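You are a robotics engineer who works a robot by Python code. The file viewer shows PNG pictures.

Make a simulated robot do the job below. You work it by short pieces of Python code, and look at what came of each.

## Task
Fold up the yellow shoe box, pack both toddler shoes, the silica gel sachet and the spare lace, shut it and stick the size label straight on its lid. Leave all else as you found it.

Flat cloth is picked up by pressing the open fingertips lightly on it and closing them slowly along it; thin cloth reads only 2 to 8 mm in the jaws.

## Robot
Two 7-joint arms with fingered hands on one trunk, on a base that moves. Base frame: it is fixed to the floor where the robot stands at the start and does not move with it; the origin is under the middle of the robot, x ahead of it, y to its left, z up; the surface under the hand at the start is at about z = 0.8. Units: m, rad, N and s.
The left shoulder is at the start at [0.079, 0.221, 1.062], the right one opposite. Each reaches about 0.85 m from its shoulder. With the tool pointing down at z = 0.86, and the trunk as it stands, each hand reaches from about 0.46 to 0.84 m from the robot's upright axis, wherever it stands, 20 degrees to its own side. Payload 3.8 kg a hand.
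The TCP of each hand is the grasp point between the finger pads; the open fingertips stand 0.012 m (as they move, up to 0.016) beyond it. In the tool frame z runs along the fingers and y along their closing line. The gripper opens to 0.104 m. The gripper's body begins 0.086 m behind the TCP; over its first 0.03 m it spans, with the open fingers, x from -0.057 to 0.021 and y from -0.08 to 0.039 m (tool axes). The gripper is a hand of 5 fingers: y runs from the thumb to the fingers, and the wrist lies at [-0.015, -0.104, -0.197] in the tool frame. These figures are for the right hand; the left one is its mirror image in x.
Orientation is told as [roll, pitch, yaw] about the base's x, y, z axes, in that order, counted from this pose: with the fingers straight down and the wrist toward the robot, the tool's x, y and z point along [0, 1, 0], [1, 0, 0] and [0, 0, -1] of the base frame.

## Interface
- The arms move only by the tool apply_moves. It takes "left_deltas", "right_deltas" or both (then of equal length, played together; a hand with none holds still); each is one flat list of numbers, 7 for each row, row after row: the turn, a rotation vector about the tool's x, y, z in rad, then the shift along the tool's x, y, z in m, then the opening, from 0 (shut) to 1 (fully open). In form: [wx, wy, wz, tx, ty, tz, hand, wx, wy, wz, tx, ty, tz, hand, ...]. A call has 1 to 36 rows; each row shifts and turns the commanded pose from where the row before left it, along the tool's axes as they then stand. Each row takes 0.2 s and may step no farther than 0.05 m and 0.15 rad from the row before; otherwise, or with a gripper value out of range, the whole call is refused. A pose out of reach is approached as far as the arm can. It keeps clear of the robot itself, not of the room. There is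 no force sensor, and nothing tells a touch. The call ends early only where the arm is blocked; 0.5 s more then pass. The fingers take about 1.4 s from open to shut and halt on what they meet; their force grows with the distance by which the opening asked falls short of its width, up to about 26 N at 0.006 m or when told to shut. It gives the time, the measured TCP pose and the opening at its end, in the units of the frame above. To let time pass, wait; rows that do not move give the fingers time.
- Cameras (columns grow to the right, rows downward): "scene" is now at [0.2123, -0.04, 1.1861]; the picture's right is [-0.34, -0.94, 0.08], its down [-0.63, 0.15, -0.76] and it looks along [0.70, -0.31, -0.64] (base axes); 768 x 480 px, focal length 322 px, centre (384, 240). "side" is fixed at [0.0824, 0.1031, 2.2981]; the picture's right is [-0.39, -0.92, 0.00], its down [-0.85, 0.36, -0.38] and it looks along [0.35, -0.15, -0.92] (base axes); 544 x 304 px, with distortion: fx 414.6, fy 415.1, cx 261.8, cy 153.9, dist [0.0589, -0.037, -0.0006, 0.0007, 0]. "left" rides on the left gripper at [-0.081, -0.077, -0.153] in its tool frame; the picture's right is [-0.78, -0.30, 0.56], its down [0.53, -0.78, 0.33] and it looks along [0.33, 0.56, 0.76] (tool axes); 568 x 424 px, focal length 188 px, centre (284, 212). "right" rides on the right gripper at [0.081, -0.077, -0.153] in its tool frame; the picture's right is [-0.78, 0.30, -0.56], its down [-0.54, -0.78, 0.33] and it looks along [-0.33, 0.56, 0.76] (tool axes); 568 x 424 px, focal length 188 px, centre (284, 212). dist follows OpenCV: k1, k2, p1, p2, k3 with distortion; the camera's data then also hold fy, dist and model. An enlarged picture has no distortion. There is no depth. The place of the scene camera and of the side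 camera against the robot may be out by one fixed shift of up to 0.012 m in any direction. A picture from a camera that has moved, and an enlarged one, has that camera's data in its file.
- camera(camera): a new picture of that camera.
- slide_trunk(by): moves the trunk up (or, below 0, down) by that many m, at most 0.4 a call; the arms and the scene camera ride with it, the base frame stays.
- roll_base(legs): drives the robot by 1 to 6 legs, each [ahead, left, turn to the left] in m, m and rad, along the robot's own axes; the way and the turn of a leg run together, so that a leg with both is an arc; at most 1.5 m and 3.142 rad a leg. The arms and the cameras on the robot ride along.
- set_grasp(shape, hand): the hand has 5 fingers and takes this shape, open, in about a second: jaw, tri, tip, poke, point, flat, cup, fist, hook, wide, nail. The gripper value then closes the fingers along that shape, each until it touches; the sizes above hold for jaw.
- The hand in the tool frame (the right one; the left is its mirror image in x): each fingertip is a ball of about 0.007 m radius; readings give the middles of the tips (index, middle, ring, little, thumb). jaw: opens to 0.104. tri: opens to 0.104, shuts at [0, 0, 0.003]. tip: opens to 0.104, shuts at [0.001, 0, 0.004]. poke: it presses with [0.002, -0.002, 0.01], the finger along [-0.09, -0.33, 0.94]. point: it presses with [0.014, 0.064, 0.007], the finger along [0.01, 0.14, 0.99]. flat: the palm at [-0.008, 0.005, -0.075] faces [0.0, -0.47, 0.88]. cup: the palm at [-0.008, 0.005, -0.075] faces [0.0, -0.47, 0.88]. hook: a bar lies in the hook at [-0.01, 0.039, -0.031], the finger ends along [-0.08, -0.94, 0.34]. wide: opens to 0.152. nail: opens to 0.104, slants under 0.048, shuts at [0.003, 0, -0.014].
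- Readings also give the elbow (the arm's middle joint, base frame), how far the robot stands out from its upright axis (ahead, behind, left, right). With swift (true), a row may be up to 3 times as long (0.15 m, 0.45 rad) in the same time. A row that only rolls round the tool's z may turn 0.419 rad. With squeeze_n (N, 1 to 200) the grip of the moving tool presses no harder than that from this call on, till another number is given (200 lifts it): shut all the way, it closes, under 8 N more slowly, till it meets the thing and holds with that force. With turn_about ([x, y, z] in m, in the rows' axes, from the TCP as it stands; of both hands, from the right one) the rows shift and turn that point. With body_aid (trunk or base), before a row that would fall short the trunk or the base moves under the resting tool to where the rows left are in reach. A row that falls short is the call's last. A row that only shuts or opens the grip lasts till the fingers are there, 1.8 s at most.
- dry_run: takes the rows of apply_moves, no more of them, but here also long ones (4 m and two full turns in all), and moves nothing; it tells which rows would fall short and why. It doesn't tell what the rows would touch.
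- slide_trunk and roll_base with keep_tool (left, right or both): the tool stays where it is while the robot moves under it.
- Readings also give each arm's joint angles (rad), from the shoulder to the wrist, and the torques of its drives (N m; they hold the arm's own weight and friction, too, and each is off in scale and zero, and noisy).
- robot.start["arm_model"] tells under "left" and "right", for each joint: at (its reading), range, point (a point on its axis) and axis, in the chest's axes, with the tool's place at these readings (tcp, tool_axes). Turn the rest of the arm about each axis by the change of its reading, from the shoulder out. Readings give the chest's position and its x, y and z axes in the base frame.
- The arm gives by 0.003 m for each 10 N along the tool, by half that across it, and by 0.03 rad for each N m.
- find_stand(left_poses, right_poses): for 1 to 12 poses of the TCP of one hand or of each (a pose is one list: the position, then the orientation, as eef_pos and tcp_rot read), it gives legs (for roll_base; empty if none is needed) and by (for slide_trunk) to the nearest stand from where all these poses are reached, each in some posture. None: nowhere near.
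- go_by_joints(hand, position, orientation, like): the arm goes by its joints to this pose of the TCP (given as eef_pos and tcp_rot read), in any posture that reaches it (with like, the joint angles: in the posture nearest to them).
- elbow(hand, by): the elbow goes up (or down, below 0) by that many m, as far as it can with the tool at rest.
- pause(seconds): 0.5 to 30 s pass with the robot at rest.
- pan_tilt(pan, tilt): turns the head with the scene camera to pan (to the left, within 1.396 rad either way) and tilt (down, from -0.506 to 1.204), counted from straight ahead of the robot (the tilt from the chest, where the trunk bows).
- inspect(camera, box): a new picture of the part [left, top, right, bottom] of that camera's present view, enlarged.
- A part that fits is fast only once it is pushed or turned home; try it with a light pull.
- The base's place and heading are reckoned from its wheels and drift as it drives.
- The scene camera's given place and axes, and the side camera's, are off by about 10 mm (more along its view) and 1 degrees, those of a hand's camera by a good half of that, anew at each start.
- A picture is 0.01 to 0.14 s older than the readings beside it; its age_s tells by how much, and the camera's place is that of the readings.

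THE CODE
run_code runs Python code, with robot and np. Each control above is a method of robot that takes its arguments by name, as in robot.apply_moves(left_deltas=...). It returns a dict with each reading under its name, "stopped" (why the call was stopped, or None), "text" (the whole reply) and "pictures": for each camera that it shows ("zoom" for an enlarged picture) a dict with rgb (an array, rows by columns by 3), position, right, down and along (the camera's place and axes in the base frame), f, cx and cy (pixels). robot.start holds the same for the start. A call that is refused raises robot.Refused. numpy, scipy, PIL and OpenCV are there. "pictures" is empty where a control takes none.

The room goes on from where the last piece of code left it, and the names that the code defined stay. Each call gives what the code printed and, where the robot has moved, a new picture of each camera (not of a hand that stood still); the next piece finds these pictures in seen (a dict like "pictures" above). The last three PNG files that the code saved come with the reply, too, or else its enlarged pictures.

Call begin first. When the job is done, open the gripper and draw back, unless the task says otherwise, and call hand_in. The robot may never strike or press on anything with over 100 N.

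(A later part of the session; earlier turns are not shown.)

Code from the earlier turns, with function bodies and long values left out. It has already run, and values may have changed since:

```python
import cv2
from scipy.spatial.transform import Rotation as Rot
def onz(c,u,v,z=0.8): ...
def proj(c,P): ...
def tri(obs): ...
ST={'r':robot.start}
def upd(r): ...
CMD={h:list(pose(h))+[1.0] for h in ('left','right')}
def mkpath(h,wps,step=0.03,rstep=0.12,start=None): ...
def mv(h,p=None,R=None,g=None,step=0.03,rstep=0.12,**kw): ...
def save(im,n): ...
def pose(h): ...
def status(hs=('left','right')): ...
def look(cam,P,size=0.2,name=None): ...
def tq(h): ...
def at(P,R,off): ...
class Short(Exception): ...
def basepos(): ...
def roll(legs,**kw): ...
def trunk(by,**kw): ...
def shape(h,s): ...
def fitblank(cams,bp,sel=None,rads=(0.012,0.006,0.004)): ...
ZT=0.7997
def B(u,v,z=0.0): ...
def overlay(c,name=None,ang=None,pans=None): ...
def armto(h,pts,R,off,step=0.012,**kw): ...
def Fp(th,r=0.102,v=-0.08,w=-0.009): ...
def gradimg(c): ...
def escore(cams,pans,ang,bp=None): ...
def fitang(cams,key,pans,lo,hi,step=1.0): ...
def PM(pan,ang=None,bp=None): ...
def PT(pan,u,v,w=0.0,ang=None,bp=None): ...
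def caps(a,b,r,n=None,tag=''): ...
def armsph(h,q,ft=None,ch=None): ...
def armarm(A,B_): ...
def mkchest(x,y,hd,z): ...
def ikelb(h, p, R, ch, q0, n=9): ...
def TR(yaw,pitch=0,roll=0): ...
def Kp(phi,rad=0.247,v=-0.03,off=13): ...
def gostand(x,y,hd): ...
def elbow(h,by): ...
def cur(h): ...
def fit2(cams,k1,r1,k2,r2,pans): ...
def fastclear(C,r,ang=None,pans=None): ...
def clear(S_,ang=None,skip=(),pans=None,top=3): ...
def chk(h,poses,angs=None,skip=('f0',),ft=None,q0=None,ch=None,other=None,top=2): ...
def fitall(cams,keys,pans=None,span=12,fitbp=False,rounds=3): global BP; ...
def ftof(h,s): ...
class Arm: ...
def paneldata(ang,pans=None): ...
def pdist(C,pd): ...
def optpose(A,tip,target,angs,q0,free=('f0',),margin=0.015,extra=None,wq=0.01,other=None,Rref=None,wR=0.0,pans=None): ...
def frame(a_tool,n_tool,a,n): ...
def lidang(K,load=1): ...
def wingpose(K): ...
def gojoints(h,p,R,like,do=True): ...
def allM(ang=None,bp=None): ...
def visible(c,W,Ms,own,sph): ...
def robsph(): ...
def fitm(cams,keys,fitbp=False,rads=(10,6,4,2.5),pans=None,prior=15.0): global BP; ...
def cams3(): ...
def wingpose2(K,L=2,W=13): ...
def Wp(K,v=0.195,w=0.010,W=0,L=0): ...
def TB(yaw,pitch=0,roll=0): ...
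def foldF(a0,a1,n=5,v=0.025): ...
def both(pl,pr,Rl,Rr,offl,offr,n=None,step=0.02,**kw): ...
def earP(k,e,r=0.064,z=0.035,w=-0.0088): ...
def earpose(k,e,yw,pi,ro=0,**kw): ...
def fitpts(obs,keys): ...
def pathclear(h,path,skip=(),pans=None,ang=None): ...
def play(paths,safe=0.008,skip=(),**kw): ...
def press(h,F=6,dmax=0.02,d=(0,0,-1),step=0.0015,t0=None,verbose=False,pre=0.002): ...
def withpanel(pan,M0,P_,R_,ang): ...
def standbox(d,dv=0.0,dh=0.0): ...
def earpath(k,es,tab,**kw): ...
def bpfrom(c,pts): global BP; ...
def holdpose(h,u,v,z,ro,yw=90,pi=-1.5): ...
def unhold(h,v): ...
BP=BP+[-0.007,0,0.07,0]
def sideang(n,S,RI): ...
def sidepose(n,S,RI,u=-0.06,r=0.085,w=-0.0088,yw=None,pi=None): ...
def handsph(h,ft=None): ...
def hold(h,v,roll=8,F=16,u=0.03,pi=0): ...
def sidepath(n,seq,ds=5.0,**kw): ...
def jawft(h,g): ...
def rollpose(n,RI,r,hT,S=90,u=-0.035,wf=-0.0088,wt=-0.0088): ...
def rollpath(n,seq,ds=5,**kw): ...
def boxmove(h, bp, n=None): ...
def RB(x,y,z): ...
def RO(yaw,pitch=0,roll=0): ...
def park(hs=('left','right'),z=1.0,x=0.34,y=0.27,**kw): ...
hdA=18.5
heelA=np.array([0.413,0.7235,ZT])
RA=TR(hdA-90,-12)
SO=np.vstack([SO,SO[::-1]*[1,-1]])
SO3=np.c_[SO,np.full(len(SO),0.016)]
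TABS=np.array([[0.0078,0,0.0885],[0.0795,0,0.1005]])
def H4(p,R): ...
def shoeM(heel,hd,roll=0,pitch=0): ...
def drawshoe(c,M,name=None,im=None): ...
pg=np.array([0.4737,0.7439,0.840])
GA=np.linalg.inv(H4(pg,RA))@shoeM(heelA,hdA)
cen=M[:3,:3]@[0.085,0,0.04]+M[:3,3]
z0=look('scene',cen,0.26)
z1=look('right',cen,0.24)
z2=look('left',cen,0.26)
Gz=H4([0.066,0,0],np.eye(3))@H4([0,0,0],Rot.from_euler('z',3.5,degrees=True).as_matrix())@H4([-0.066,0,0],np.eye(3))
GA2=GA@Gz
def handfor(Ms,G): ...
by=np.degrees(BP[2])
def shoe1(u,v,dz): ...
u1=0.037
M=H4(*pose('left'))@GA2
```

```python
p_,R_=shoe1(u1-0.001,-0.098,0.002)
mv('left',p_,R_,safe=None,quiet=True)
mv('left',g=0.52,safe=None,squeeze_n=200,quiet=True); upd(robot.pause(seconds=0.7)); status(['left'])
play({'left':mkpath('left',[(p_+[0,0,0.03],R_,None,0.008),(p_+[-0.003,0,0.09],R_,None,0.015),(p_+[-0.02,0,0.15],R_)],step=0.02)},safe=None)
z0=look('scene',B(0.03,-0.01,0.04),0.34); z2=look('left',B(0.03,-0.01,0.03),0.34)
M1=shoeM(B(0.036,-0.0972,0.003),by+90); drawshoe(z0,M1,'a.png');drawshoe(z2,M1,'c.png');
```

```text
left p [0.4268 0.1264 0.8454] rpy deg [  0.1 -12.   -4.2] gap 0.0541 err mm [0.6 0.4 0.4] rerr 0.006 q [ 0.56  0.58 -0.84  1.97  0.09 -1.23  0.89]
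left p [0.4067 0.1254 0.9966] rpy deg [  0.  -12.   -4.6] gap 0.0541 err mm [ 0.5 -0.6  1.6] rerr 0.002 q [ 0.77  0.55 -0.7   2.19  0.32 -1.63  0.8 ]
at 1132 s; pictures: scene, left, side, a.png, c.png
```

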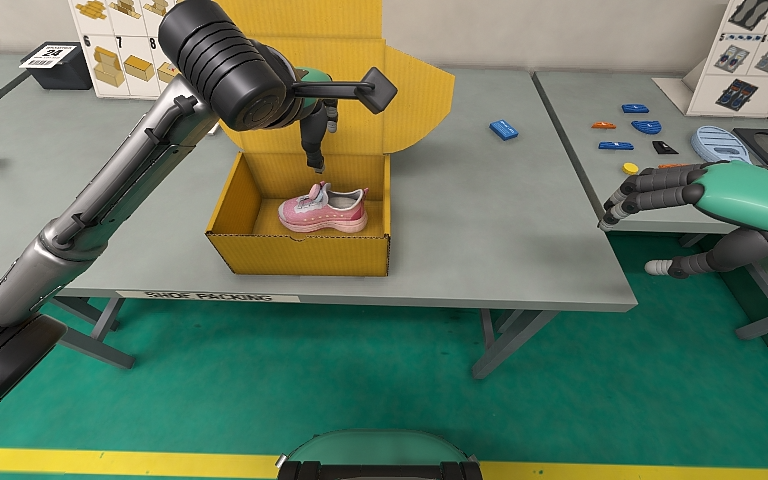

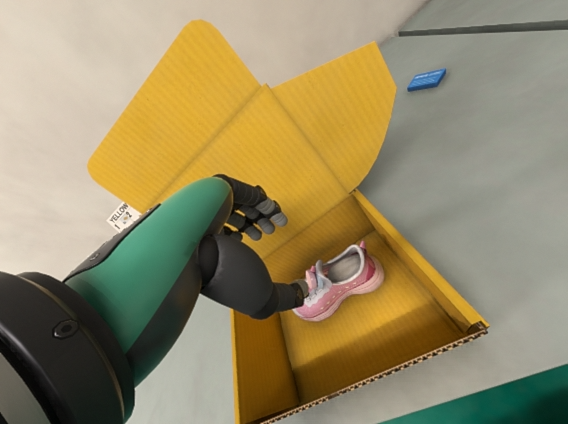

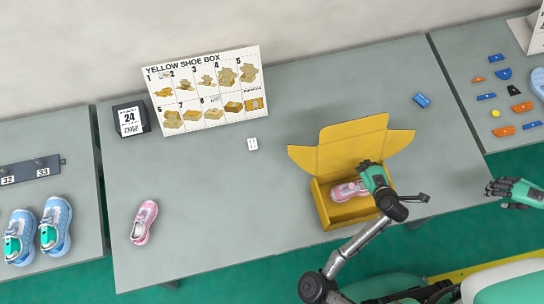

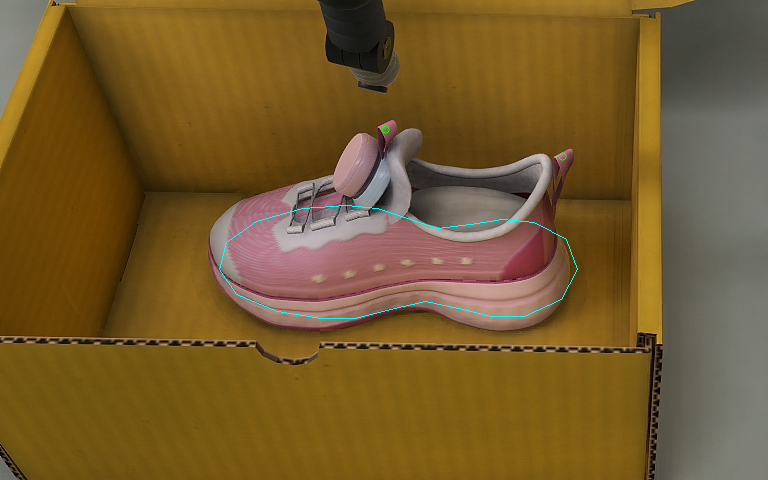

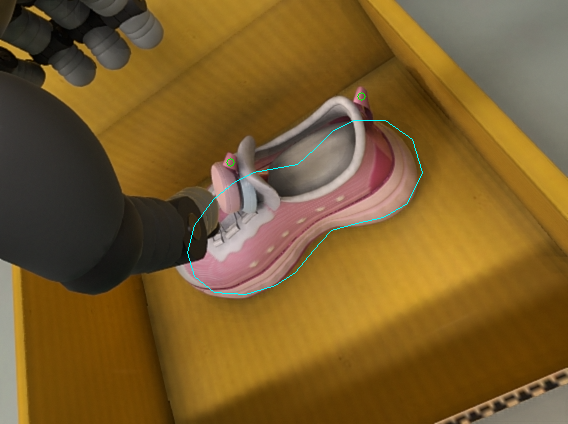

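```python
cs=cams3(); fitm(cs,['F','K','L','Sl','Sr'],True,rads=(10,6,4,2.5))
hA=tri([(z0,567,150),(z2,361,88)]); tA=tri([(z0,388,122),(z2,231,155)]); 
def toBox(p): return (np.linalg.inv(PM('base'))@np.r_[p,1])[:3]+[0,0,0.0015]
print(toBox(hA[0]),toBox(tA[0]),hA[1],tA[1])
def pushpose(u,v,z,ro=-3):
    R=TB(-90,0,-ro); return at(B(u,v,z),R,np.array([0.042,0.01,-0.012])),R
ftc=jawft('left',0.05)
chk('left',[pushpose(-0.008,-0.012,z) for z in (0.16,0.10,0.06,0.032)]+[pushpose(0.018,-0.012,0.032)],skip=(),ft=ftc,top=3,q0=[0.6,0.7,-0.7,1.9,1.3,-1.3,-0.9])
```

```text
{'F': '88.3±0.1', 'K': '89.1±0.1', 'L': '-16.1±0.2', 'Sl': '89.7±0.1', 'Sr': '90.2±0.1'} BP [0.3967 0.1596 0.0097] n 1932 med 0.23
[ 0.0322 -0.0912  0.0917] [ 0.0342 -0.0185  0.1034] [0.00019985441968529047, 0.00019985441968530998] [0.0006324972908723967, 0.0006324972908723487]
0 e0 [ 0.77  0.74 -0.58  1.91  1.47 -1.51 -0.78] [('f0/F', 34), ('th/F', 38), ('f1/F', 49)] 
1 e0 [ 0.67  0.74 -0.62  1.87  1.4  -1.4  -0.87] [('f0/F', 22), ('th0/F', 23), ('th/F', 27)] 
2 e0 [ 0.62  0.72 -0.65  1.82  1.37 -1.34 -0.94] [('th0/F', 18), ('palm/F', 20), ('f0/F', 20)] 
3 e0 [ 0.58  0.71 -0.67  1.77  1.34 -1.29 -0.99] [('th/base', 3), ('f0/base', 3), ('f1/base', 4)] 
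4 e0 [ 0.65  0.65 -0.68  1.66  1.35 -1.32 -1.03] [('th/base', 3), ('f0/base', 3), ('f1/base', 4)]
at 1132 s; pictures: none, as the robot has not moved
```

```python
mv('left',g=0.05,quiet=True); upd(robot.pause(seconds=0.5))
play({'left':mkpath('left',[pushpose(-0.010,-0.016,0.18)],step=0.025,rstep=0.1)})
print(np.array(ST['r']['left_fingertips']))
play({'left':mkpath('left',[pushpose(-0.010,-0.016,0.10),pushpose(-0.010,-0.016,0.033)],step=0.02)},safe=0.002)
play({'left':mkpath('left',[pushpose(0.019,-0.016,0.033)],step=0.004)},safe=0.002)
play({'left':mkpath('left',[pushpose(-0.005,-0.016,0.035),pushpose(-0.010,-0.016,0.10),pushpose(-0.02,0.0,0.19)],step=0.02)},safe=0.002)
z0=look('scene',B(0.03,-0.01,0.04),0.34,'a.png'); z2=look('left',B(0.03,-0.01,0.03),0.34,'b.png')
```

```text
left p [0.3464 0.1556 0.9663] rpy deg [  2.9  -0.2 -89.4] gap 0.004 err mm [1.  2.5 0.8] rerr 0.003 q [ 0.84  0.76 -0.62  1.92  1.52 -1.5  -0.74]
[[-0.0064  0.0095  0.0042]
 [ 0.0114  0.0101  0.0039]
 [ 0.0262  0.0099  0.0004]
 [ 0.0437  0.013  -0.0122]
 [-0.0002 -0.0107  0.004 ]]
left p [0.347  0.1538 0.8192] rpy deg [  2.9  -0.2 -89.4] gap 0.004 err mm [1.6 0.7 0.7] rerr 0.004 q [ 0.62  0.74 -0.72  1.77  1.37 -1.26 -0.98]
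left p [0.3752 0.1558 0.8192] rpy deg [  2.9  -0.1 -89.3] gap 0.0038 err mm [0.7 2.4 0.7] rerr 0.003 q [ 0.68  0.67 -0.72  1.65  1.38 -1.29 -1.03]
left p [0.3376 0.172  0.9762] rpy deg [  2.9  -0.1 -89.3] gap 0.0038 err mm [2.4 3.  0.7] rerr 0.004 q [ 0.82  0.81 -0.56  1.96  1.56 -1.52 -0.74]
at 1144 s; pictures: scene, left, side, a.png, b.png
```

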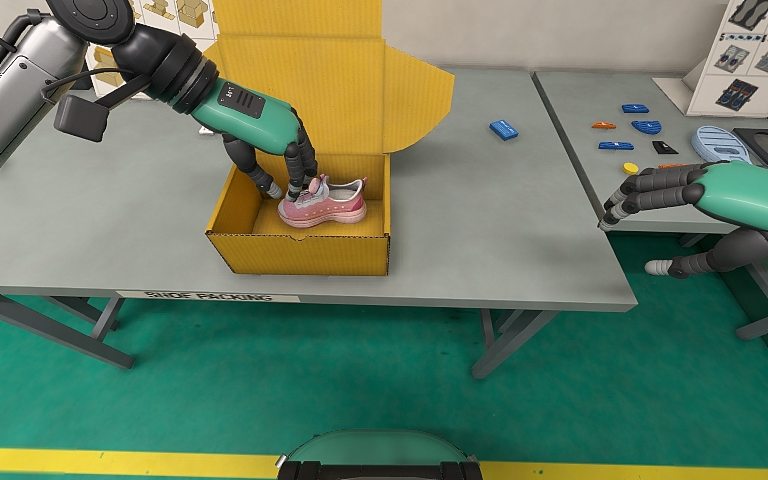

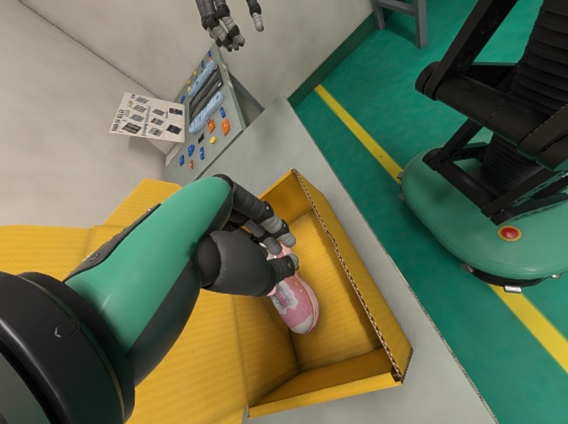

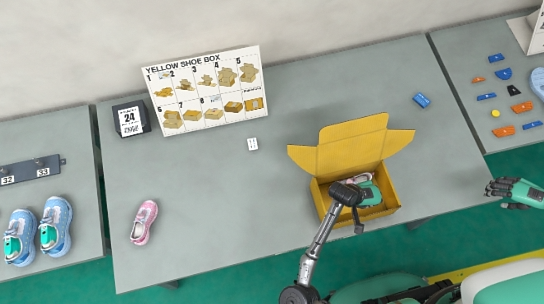

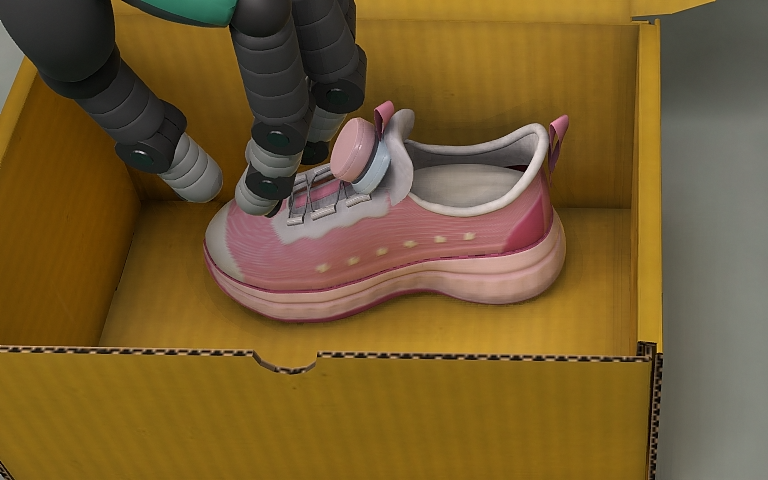

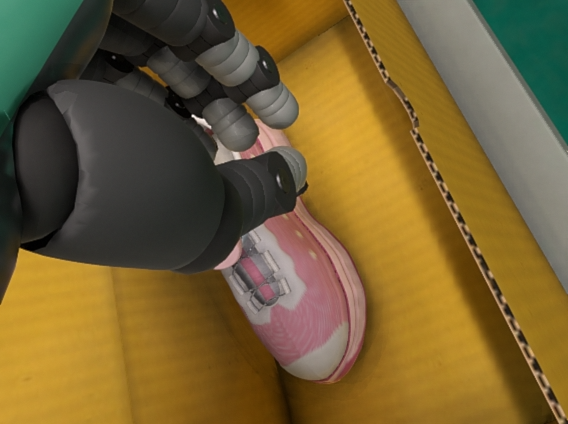

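```python
cs=cams3(); fitm(cs,['F','K'],True,rads=(6,4,2.5))
zz=ZT+0.003
hA=onz(z0,561,116,zz+0.0885); tA=onz(z0,386,102,zz+0.1005); print(toBox(hA),toBox(tA))
def shoefrom(hp,tp,z):
    d=(tp-hp)[:2]; hd=np.arctan2(d[1],d[0]); return shoeM(np.r_[hp[:2]-0.0078*d/np.linalg.norm(d),z],np.degrees(hd))
M1=shoefrom(hA,tA,zz); drawshoe(z2,M1,'b.png')
o=np.array([toBox(x) for x in SO3@M1[:3,:3].T+M1[:3,3]]); print(np.round(o[:12,:2],3).tolist()); print(o[:,0].max())
```

```text
{'F': '89.1±0.1', 'K': '88.9±0.1'} BP [0.3973 0.1603 0.0113] n 1795 med 0.31
[ 0.0565 -0.0884  0.0921] [ 0.0502 -0.0168  0.1041]
[[0.057, -0.093], [0.038, -0.089], [0.027, -0.074], [0.025, -0.059], [0.027, -0.044], [0.029, -0.028], [0.023, -0.014], [0.016, 0.0], [0.013, 0.015], [0.014, 0.036], [0.022, 0.056], [0.035, 0.068]]
0.0828785884919721
at 1144 s; pictures: b.png
```

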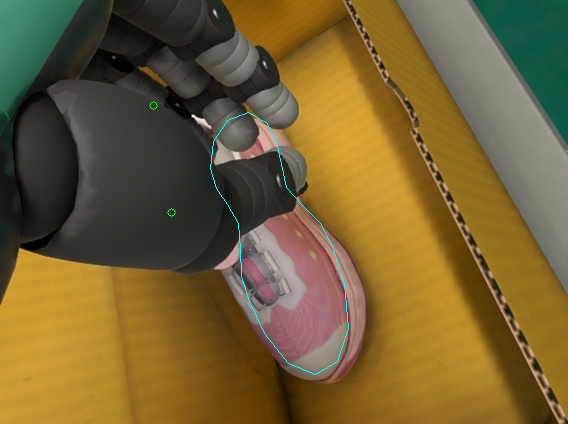

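```python
park(['left']); mv('left',g=0.5,quiet=True)
gostand(-0.06,1.0,0)
zs=look('scene',[0.49,0.90,0.84],0.3,'a.png')
zr=look('right',[0.49,0.90,0.84],0.3,'b.png')
```

```text
left p [0.2433 0.3092 1.0022] rpy deg [  0.1 -19.8 -44.2] gap 0.0038 err mm [-1.   1.5  2.2] rerr 0.003 q [-0.5   0.72  0.82  2.47  1.64 -1.22 -0.54]
base [-0.0411  0.989  -0.0199] None
at 1153 s; pictures: scene, right, left, side, a.png, b.png
```

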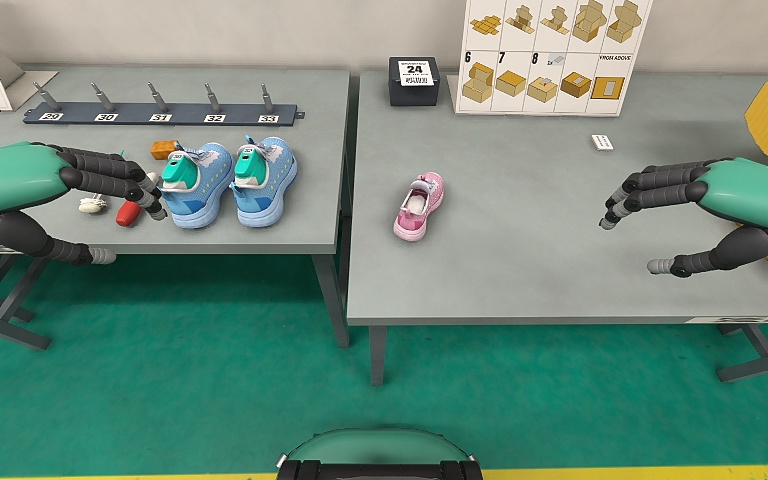

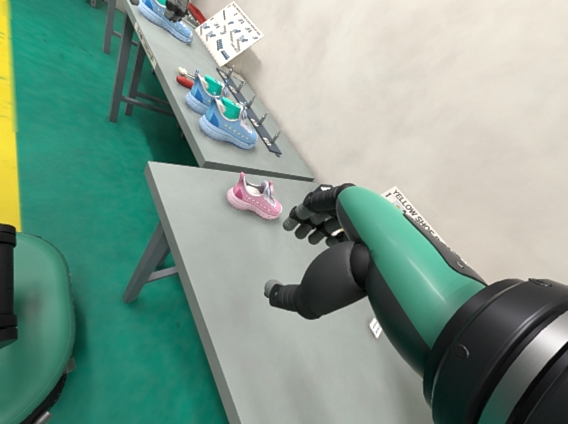

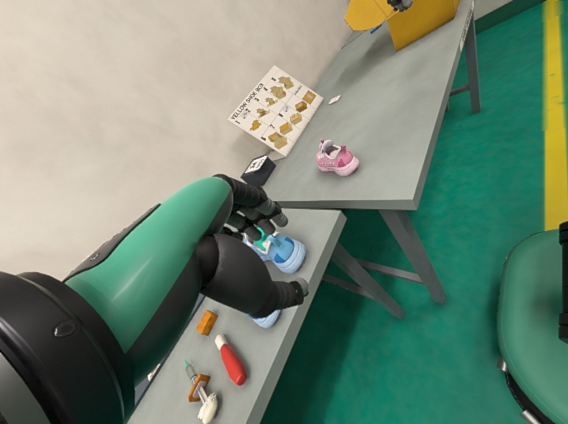

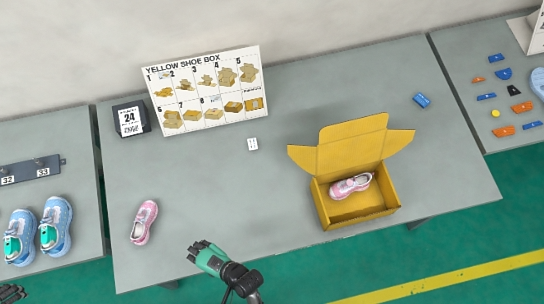

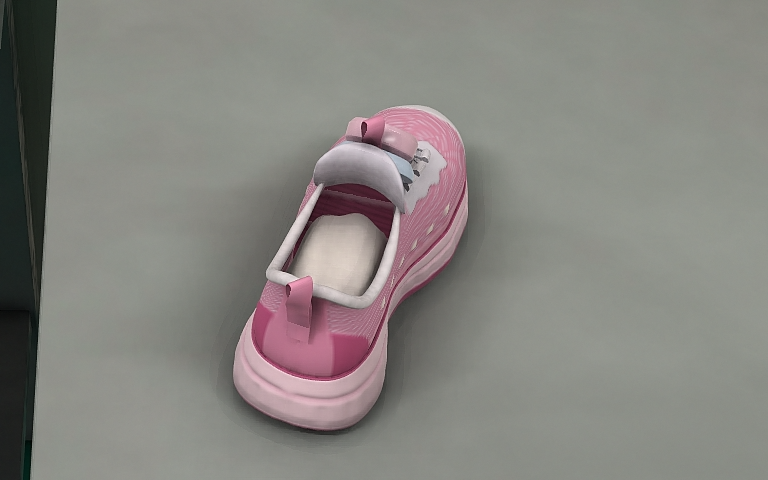

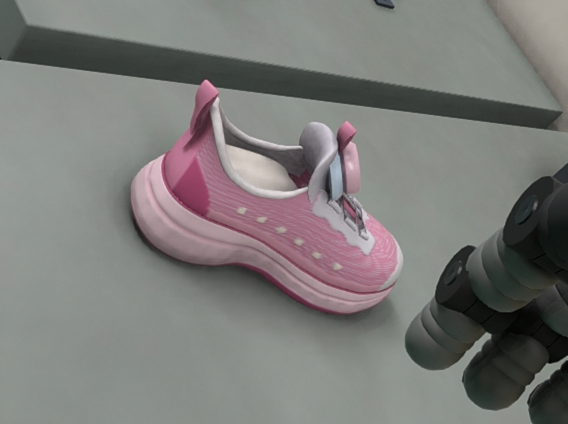

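```python
hB=tri([(zs,300,278),(zr,208,81)]); tB=tri([(zs,373,118),(zr,346,123)]); print(hB,tB)
MB=shoefrom(hB[0],tB[0],ZT); hdB=np.degrees(np.arctan2(MB[1,0],MB[0,0])); print(hdB)
pB=(MB@[0.066,0,0.040,1])[:3]; RBg=TR(hdB+90,6)
path=mkpath('right',[(pB+[0,0,0.13],RBg,0.8)],step=0.03)
chk('right',[(x[0],x[1]) for x in path[::2]]+[(pB,RBg)])
play({'right':path})
zr=look('right',pB,0.26); drawshoe(zr,MB,'b.png');
```

```text
(array([0.4268, 0.9414, 0.8897]), [0.00042489621123023607, 0.0004248962112300506]) (array([0.4926, 0.9122, 0.9007]), [0.0006661330984293261, 0.0006661330984291692])
-23.965807902224114
0 e0 [-0.22  0.65  0.6   2.45  1.47 -1.4  -0.47] [('th/table', 176), ('f1/table', 196)] 
1 e0 [ 0.03  0.87  0.24  2.35  1.38 -1.32 -0.33] [('th/table', 173), ('f1/table', 186)] 
2 e0 [ 0.45  0.91 -0.21  2.2   1.32 -1.33 -0.26] [('th/table', 170), ('f1/table', 177)] 
3 e0 [ 0.76  0.74 -0.49  2.    1.25 -1.44 -0.27] [('th/table', 166), ('f1/table', 168)] 
4 e0 [ 0.96  0.55 -0.66  1.75  1.19 -1.52 -0.33] [('elbow/table', 158), ('f1/table', 158)] 
5 e0 [ 0.85  0.45 -0.79  1.5   1.07 -1.3  -0.51] [('f1/table', 24), ('f2/table', 28)] 
right p [0.48   0.9173 0.9695] rpy deg [ 0.  6. 66.] gap 0.0832 err mm [ 0.  -0.5 -0.2] rerr 0.002 q [ 1.02  0.42 -0.67  1.6   1.13 -1.58 -0.39]
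at 1156 s; pictures: scene, right, side, b.png
```

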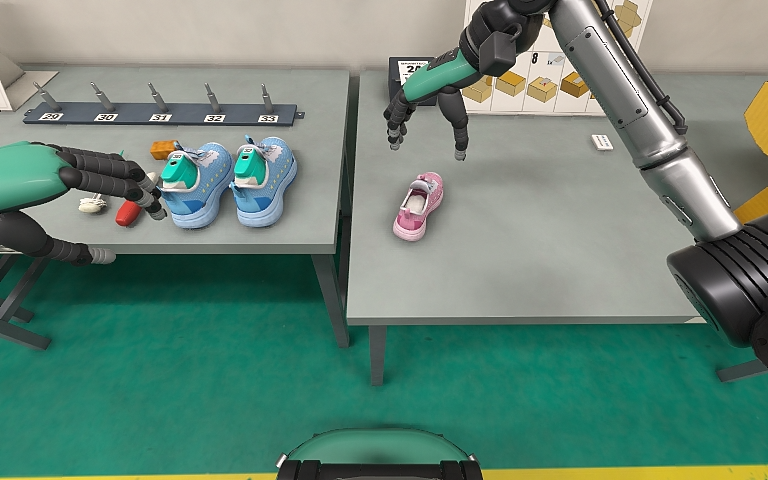

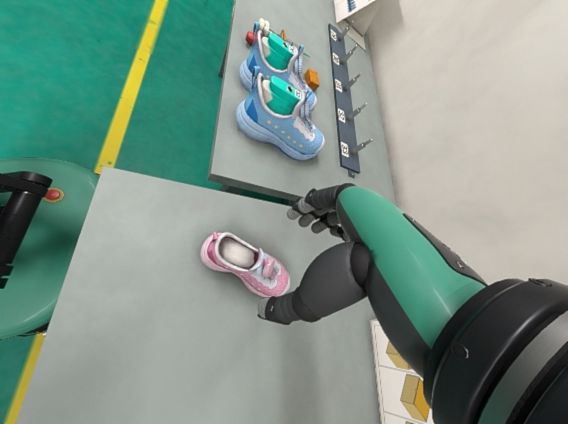

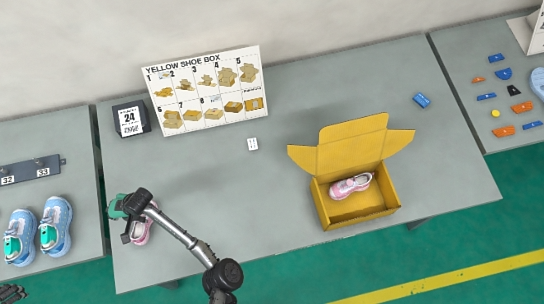

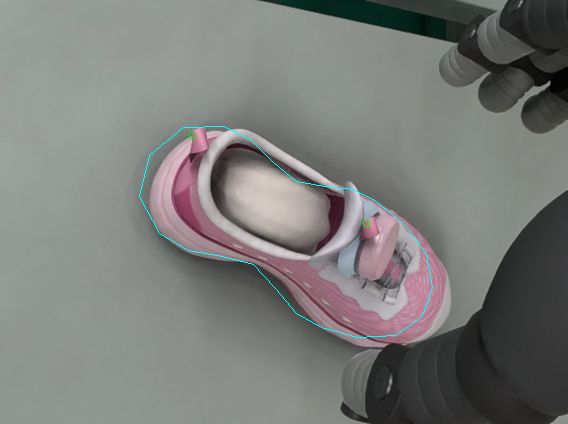

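```python
pB=(MB@[0.068,-0.001,0.040,1])[:3]
play({'right':mkpath('right',[(pB+[0,0,0.08],RBg,0.8),(pB,RBg,0.8,0.015)],step=0.025)})
mv('right',g=0.0,safe=None,squeeze_n=15); upd(robot.pause(seconds=0.7)); status(['right']); print(np.array(ST['r']['right_fingertips']))
GB=np.linalg.inv(H4(*pose('right')))@MB
play({'right':mkpath('right',[(pB+[0,0,0.03],RBg,0.0,0.008)])},safe=None); upd(robot.pause(seconds=0.5))
M=H4(*pose('right'))@GB; cen=(M@[0.085,0,0.04,1])[:3]
z0=look('scene',cen,0.28); z1=look('right',cen,0.26); z2=look('left',cen,0.26)
drawshoe(z0,M,'a.png');drawshoe(z1,M,'b.png');drawshoe(z2,M,'c.png');
```

```text
right p [0.4822 0.9152 0.8398] rpy deg [ 0.  6. 66.] gap 0.0832 err mm [ 0.8 -0.9  0.1] rerr 0.001 q [ 0.83  0.43 -0.74  1.5   1.04 -1.34 -0.53]
right p [0.482  0.9148 0.8399] rpy deg [ 0.  6. 66.] gap 0.0406 err mm [ 0.6 -1.2  0.2] rerr 0.001 q [ 0.83  0.43 -0.74  1.5   1.04 -1.34 -0.53]
right p [0.4821 0.9152 0.84  ] rpy deg [ 0.   5.9 66. ] gap 0.0396 err mm [ 0.7 -0.9  0.3] rerr 0.002 q [ 0.83  0.43 -0.74  1.5   1.04 -1.34 -0.53]
[[ 0.0053  0.0265  0.0048]
 [-0.0125  0.0269  0.0047]
 [-0.028   0.027   0.0001]
 [-0.0423  0.0226 -0.012 ]
 [ 0.0012 -0.0285  0.0033]]
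right p [0.4819 0.9141 0.869 ] rpy deg [ 0.1  6.  66. ] gap 0.0395 err mm [ 0.4 -2.  -0.7] rerr 0.002 q [ 0.86  0.44 -0.72  1.54  1.06 -1.4  -0.5 ]
at 1163 s; pictures: scene, right, side, a.png, b.png, c.png
```

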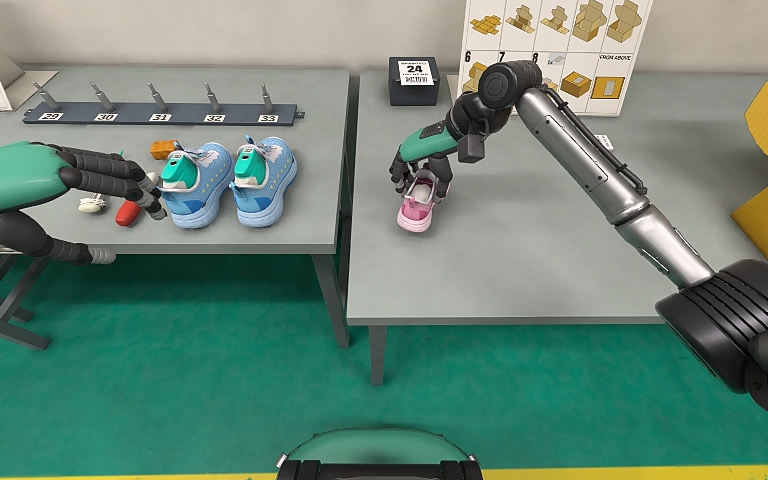

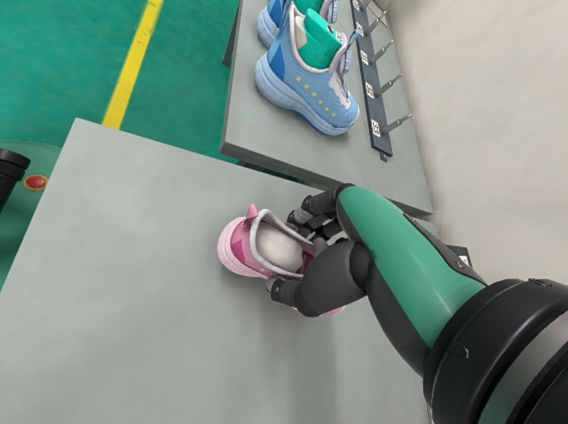

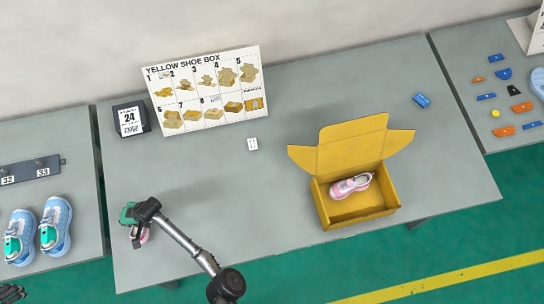

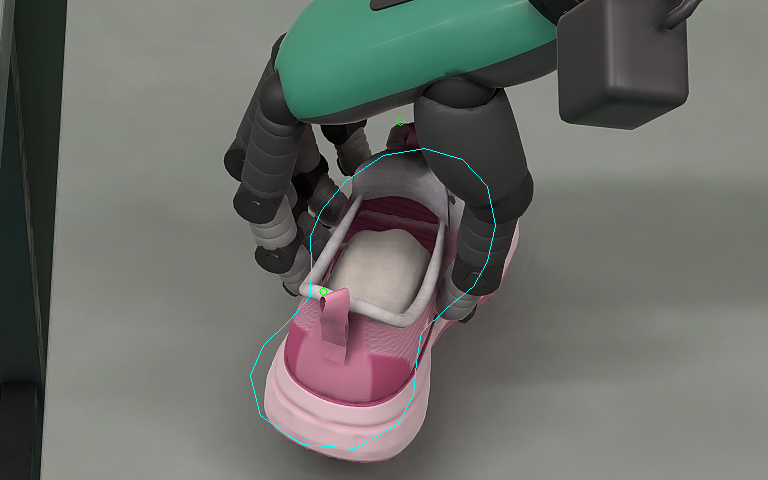

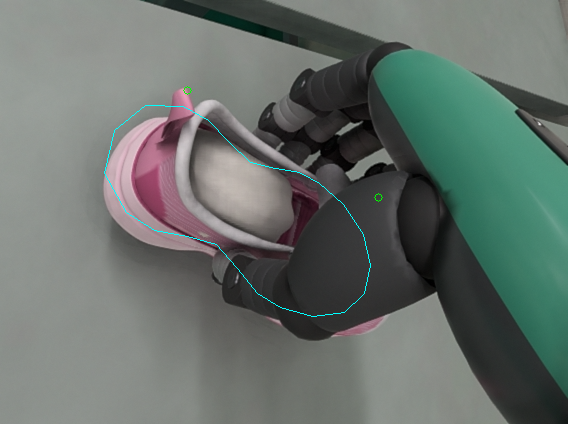

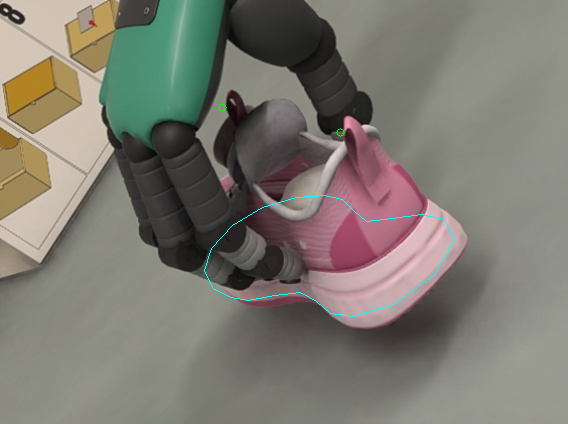

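```python
play({'right':mkpath('right',[(pB+[0,0,0.16],RBg,0.0,0.02),(RB(0.47,-0.11,1.0),RO(3,6))],step=0.02,rstep=0.08)})
gostand(-0.11,0.30,0); status()
cs=cams3(); fitm(cs,['F','K','L','Sl','Sr'],True,rads=(16,10,6,4,2.5))
Gz=H4([0.066,-0.004,0],np.eye(3))@H4([0,0,0],Rot.from_euler('z',-3,degrees=True).as_matrix())@H4([-0.066,0,0],np.eye(3)); GB2=GB@Gz
M=H4(*pose('right'))@GB2; cen=(M@[0.085,0,0.04,1])[:3]
z0=look('scene',cen,0.28); z1=look('right',cen,0.26); z2=look('left',cen,0.26)
drawshoe(z0,M,'a.png');drawshoe(z1,M,'b.png');drawshoe(z2,M,'c.png');
```

```text
right p [0.4258 0.8675 1.0004] rpy deg [0.1 6.1 2. ] gap 0.0395 err mm [-0.8 -2.   0.4] rerr 0.003 q [ 0.9   0.55 -0.64  2.09  0.65 -1.88  0.8 ]
base [-0.1107  0.3135  0.0081] None
left p [0.2249 0.5877 1.0027] rpy deg [  0.1 -19.8 -44.6] gap 0.0505 err mm [0. 0. 0.] rerr 0.0 q [-0.5   0.73  0.81  2.46  1.64 -1.22 -0.54]
right p [0.3631 0.2062 0.9995] rpy deg [-0.1  6.   3.3] gap 0.0395 err mm [0. 0. 0.] rerr 0.0 q [ 0.9   0.55 -0.65  2.09  0.64 -1.88  0.8 ]
{'F': '88.9±0.1', 'K': '89.2±0.1', 'L': '-16.6±0.2', 'Sl': '92.0±0.1', 'Sr': '88.7±0.1'} BP [ 0.403   0.1744 -0.0016] n 1915 med 0.43
at 1173 s; pictures: scene, right, left, side, a.png, b.png, c.png
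```

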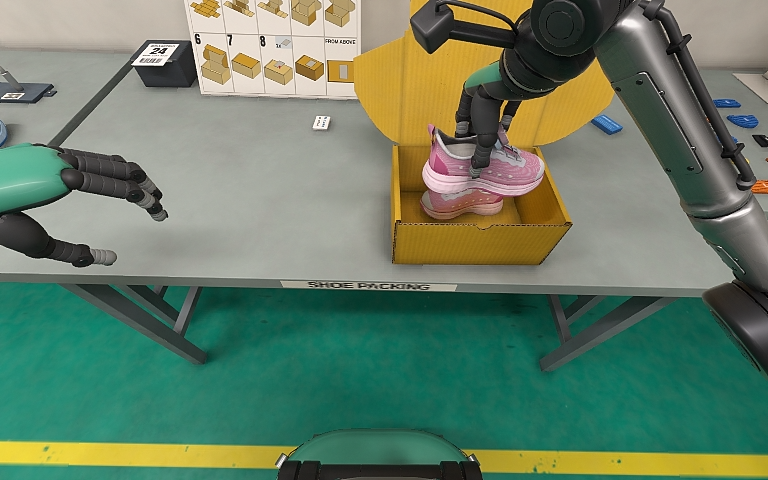

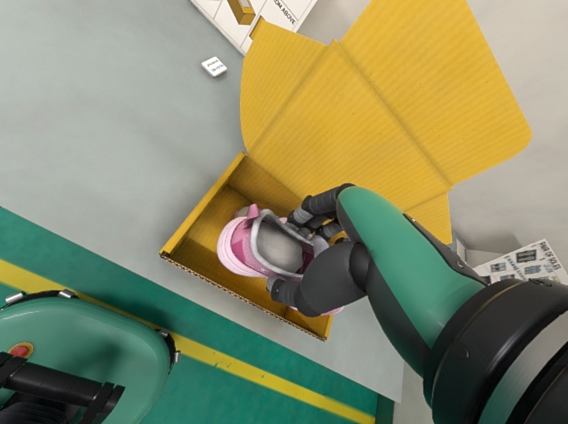

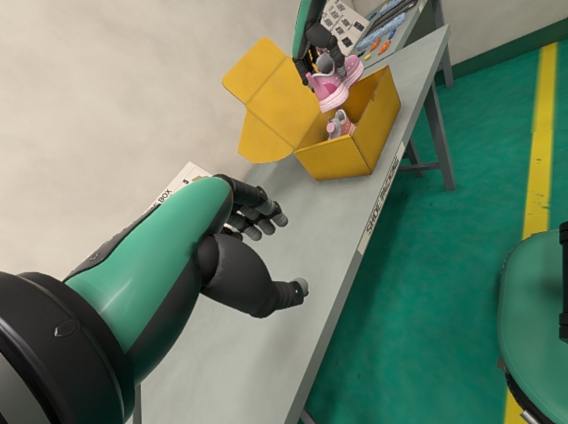

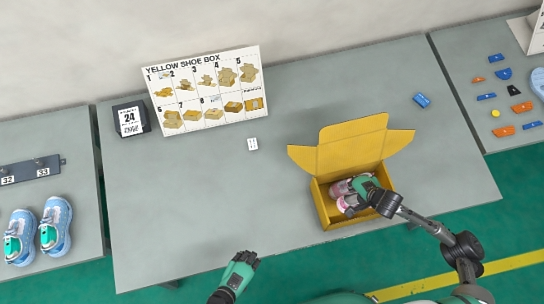

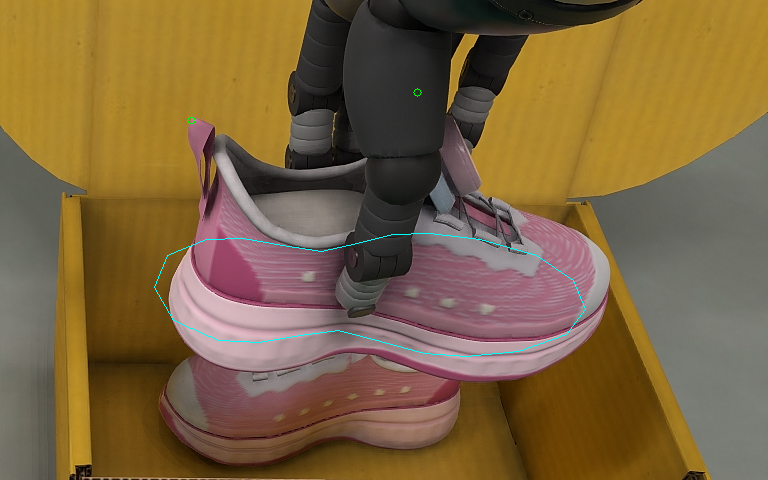

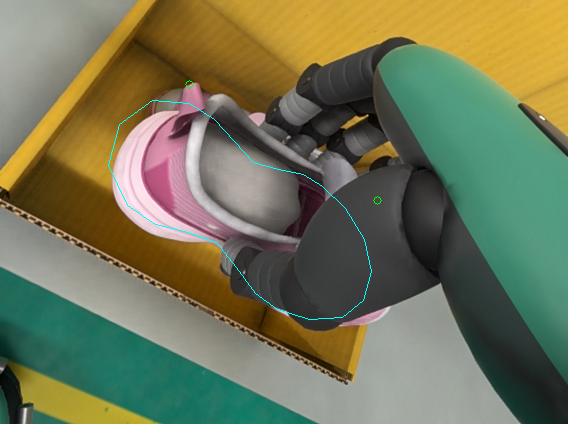

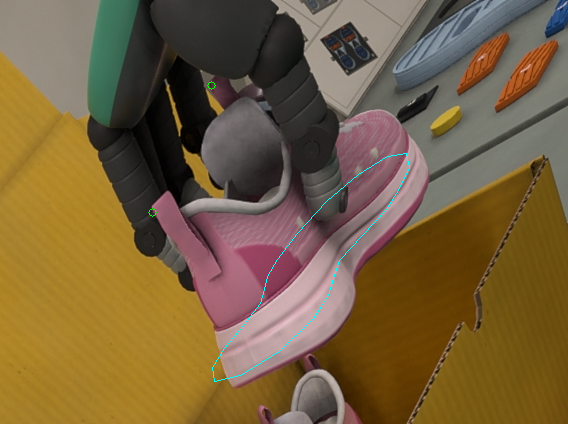

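```python
by=np.degrees(BP[2])
def shoe2(u,v,dz): return handfor(shoeM(B(u,v,0)*[1,1,0]+[0,0,ZT+0.003+dz],by-90),GB2)
u2=-0.025; v2=0.104
chk('right',[shoe2(u2,v2,dz) for dz in (0.14,0.08,0.04,0.0)],skip=(),top=3)
play({'right':mkpath('right',[shoe2(u2-0.003,v2,0.145),shoe2(u2-0.003,v2,0.08),shoe2(u2-0.001,v2,0.04)],step=0.015,rstep=0.05)},safe=0.0)
look('left',B(0,0,0.08),0.3,'a.png'); look('right',B(0,0.04,0.05),0.3,'b.png');
```

```text
0 e0 [ 0.89  0.53 -0.68  2.03  0.6  -1.82  0.79] [('th/F', 66), ('f2/L', 76), ('f1/L', 81)] 
1 e0 [ 0.77  0.57 -0.73  2.01  0.52 -1.68  0.8 ] [('th/F', 27), ('th0/F', 44), ('f2/L', 58)] 
2 e0 [ 0.71  0.58 -0.76  1.98  0.47 -1.58  0.81] [('th0/F', 11), ('th/F', 16), ('f2/K', 48)] 
3 e0 [ 0.65  0.59 -0.79  1.93  0.42 -1.48  0.82] [('th0/F', 5), ('th/F', 11), ('f0/base', 26)] 
right p [0.3802 0.2104 0.8815] rpy deg [-0.1  5.9  2.8] gap 0.0385 err mm [ 0.6  0.8 -1.5] rerr 0.002 q [ 0.7   0.58 -0.75  1.98  0.47 -1.59  0.8 ]
at 1175 s; pictures: scene, right, side, a.png, b.png
```

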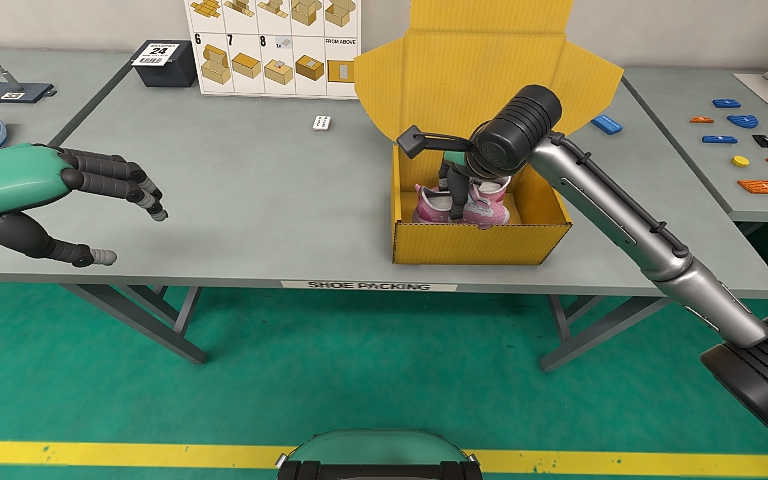

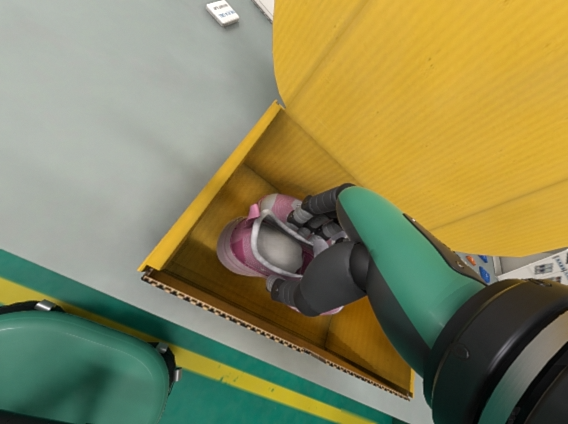

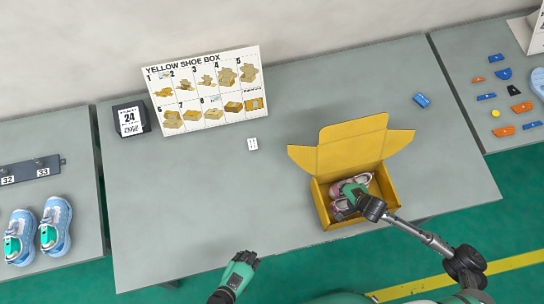

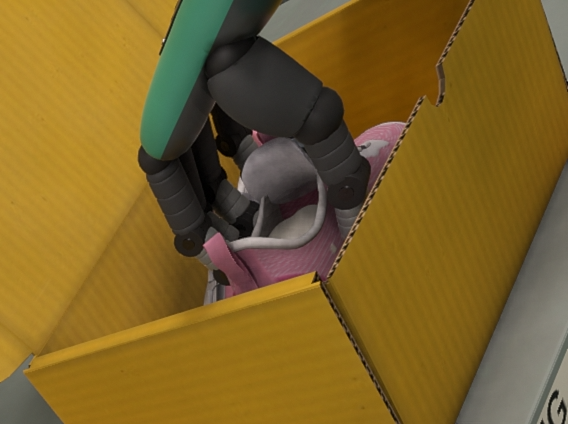

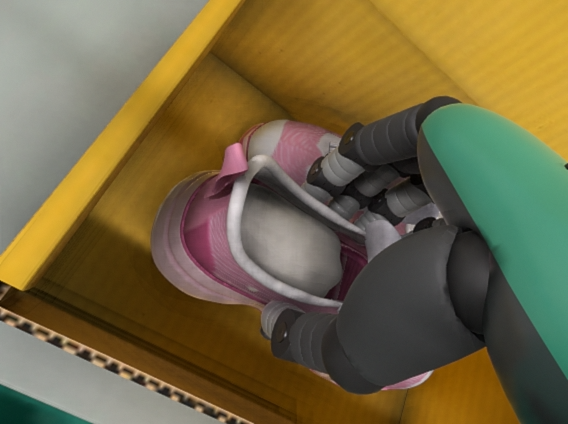

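```python
play({'right':mkpath('right',[shoe2(u2,v2,0.02),shoe2(u2,v2,0.007)],step=0.007,rstep=0.05)},safe=0.0)
t_=press('right',3,dmax=0.009,step=0.0015,pre=0.001)
M=H4(*pose('right'))@GB2; print(toBox(M[:3,3]))
look('right',B(0,0.04,0.05),0.3,'b.png');
```

```text
right p [0.3811 0.2103 0.851 ] rpy deg [-0.1  6.   2.8] gap 0.0385 err mm [0.5 0.7 1. ] rerr 0.003 q [ 0.66  0.58 -0.78  1.94  0.43 -1.51  0.81]
press right s 0.0015 p [0.3801 0.2095 0.8498] err [-0.5 -0.1  2.3] f [-1.  -0.4  3.1]
[-0.0254  0.1039  0.0103]
at 1178 s; pictures: scene, right, side, b.png
```

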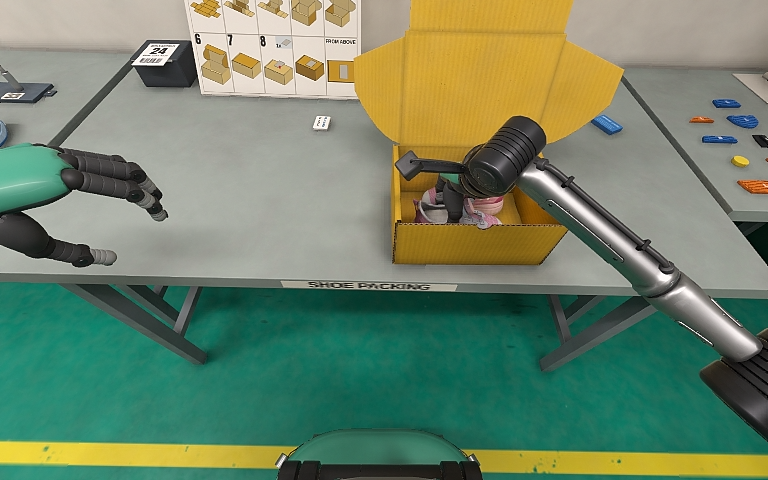

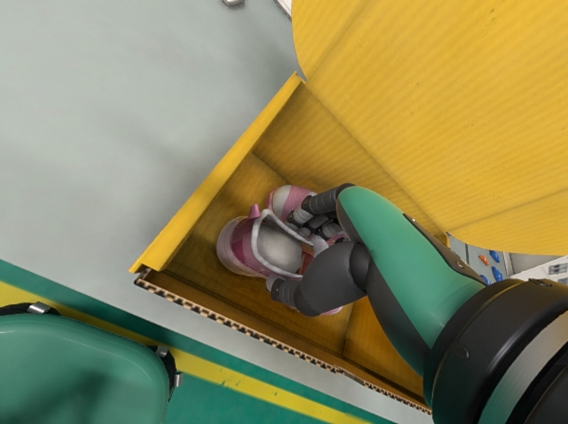

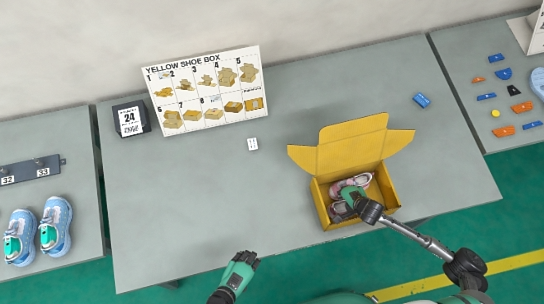

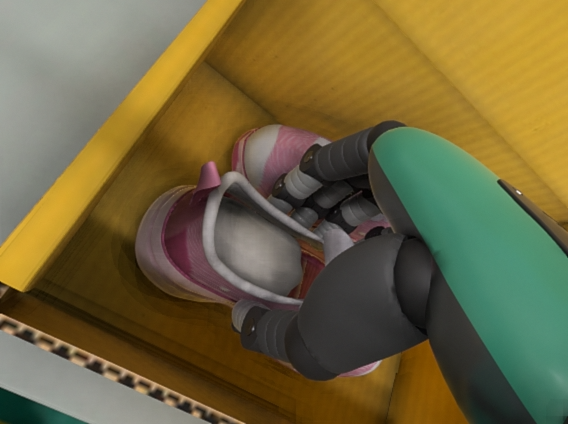

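```python
mv('right',CMD['right'][0]+[-0.003,0,0],safe=None,quiet=True)
press('right',6,dmax=0.007,step=0.0015,t0=t_,verbose=True)
M=H4(*pose('right'))@GB2; print(toBox(M[:3,3]))
look('right',B(0,0.04,0.05),0.3,'b.png'); look('left',B(0,0,0.08),0.25,'a.png');
```

```text
0.0015 [0.1 0.9 1.7] [-0.9 -0.3  1.7]
0.003 [0.1 1.4 2.3] [-1.3 -0.2  2.9]
0.0045 [0.4 1.7 2. ] [-2.   0.2  3.2]
0.006 [-0.3  0.7  2. ] [-1.3 -0.   3.4]
0.007 [-0.4  0.9  2.6] [-1.2 -0.6  5.7]
press right s 0.007 p [0.3772 0.2105 0.8431] err [-0.4  0.9  2.6] f [-1.2 -0.6  5.7]
[-0.0282  0.1048  0.0035]
at 1181 s; pictures: scene, right, side, b.png, a.png
```

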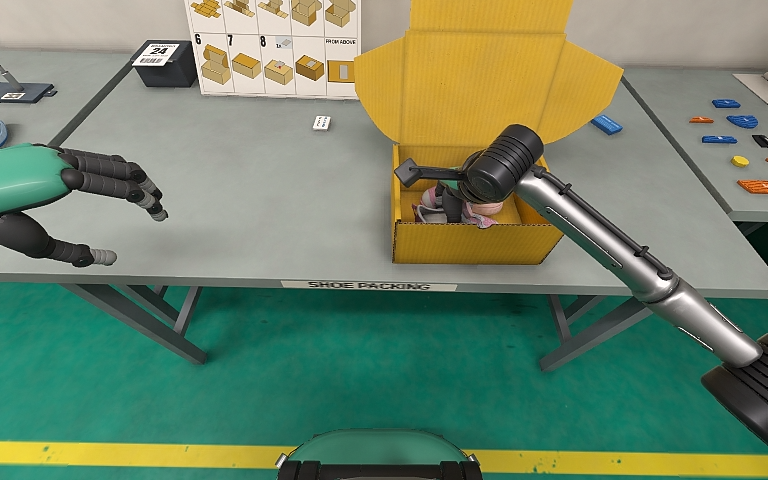

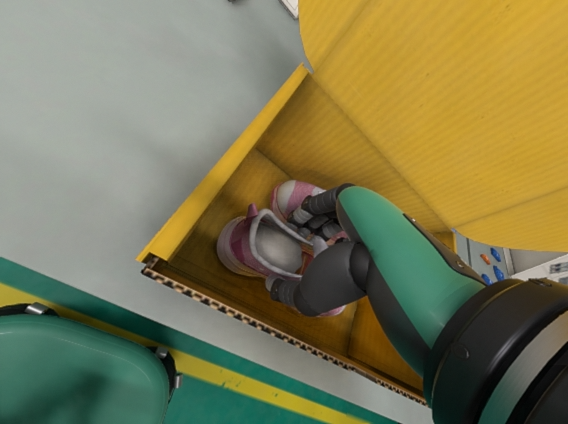

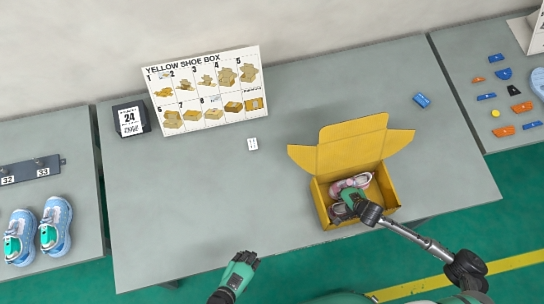

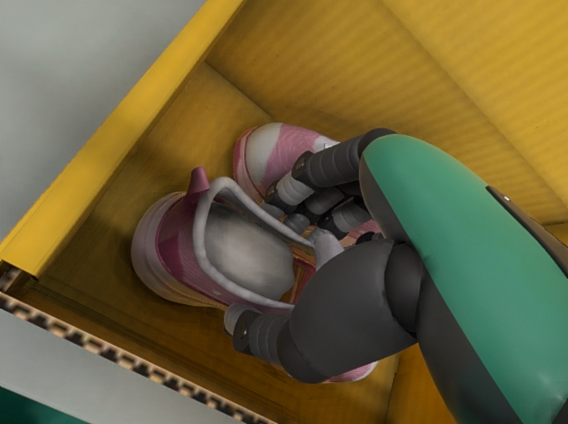

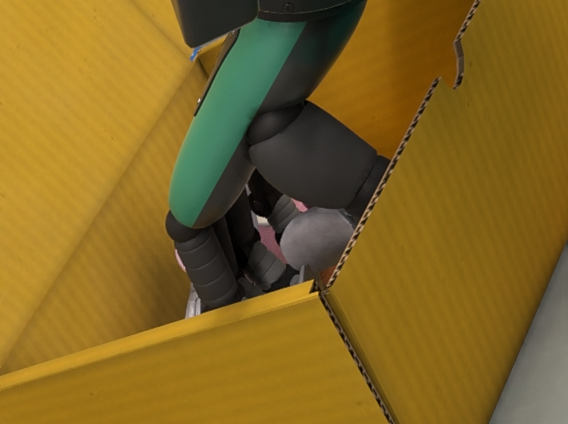

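```python
p_,R_=CMD['right'][0]+[0,0,0.0025],CMD['right'][1]
mv('right',p_,R_,safe=None,quiet=True)
mv('right',g=0.50,safe=None,squeeze_n=200,quiet=True); upd(robot.pause(seconds=0.7)); status(['right'])
play({'right':mkpath('right',[(p_+[0,0,0.03],R_,None,0.008),(p_+[0,0,0.09],R_,None,0.015),(p_+[0.0,0,0.15],R_)],step=0.02)},safe=None)
z0=look('scene',B(0.0,0.0,0.06),0.34,'a.png'); z2=look('right',B(0.0,0.0,0.03),0.36,'b.png')
```

```text
right p [0.3776 0.2106 0.8436] rpy deg [-0.   6.   2.8] gap 0.0525 err mm [-0.   1.   0.6] rerr 0.002 q [ 0.64  0.58 -0.78  1.94  0.41 -1.5   0.81]
right p [0.3767 0.2096 0.9932] rpy deg [-0.   6.   2.8] gap 0.0521 err mm [-0.9 -0.   0.2] rerr 0.002 q [ 0.9   0.52 -0.66  2.03  0.61 -1.86  0.79]
at 1186 s; pictures: scene, right, side, a.png, b.png
```

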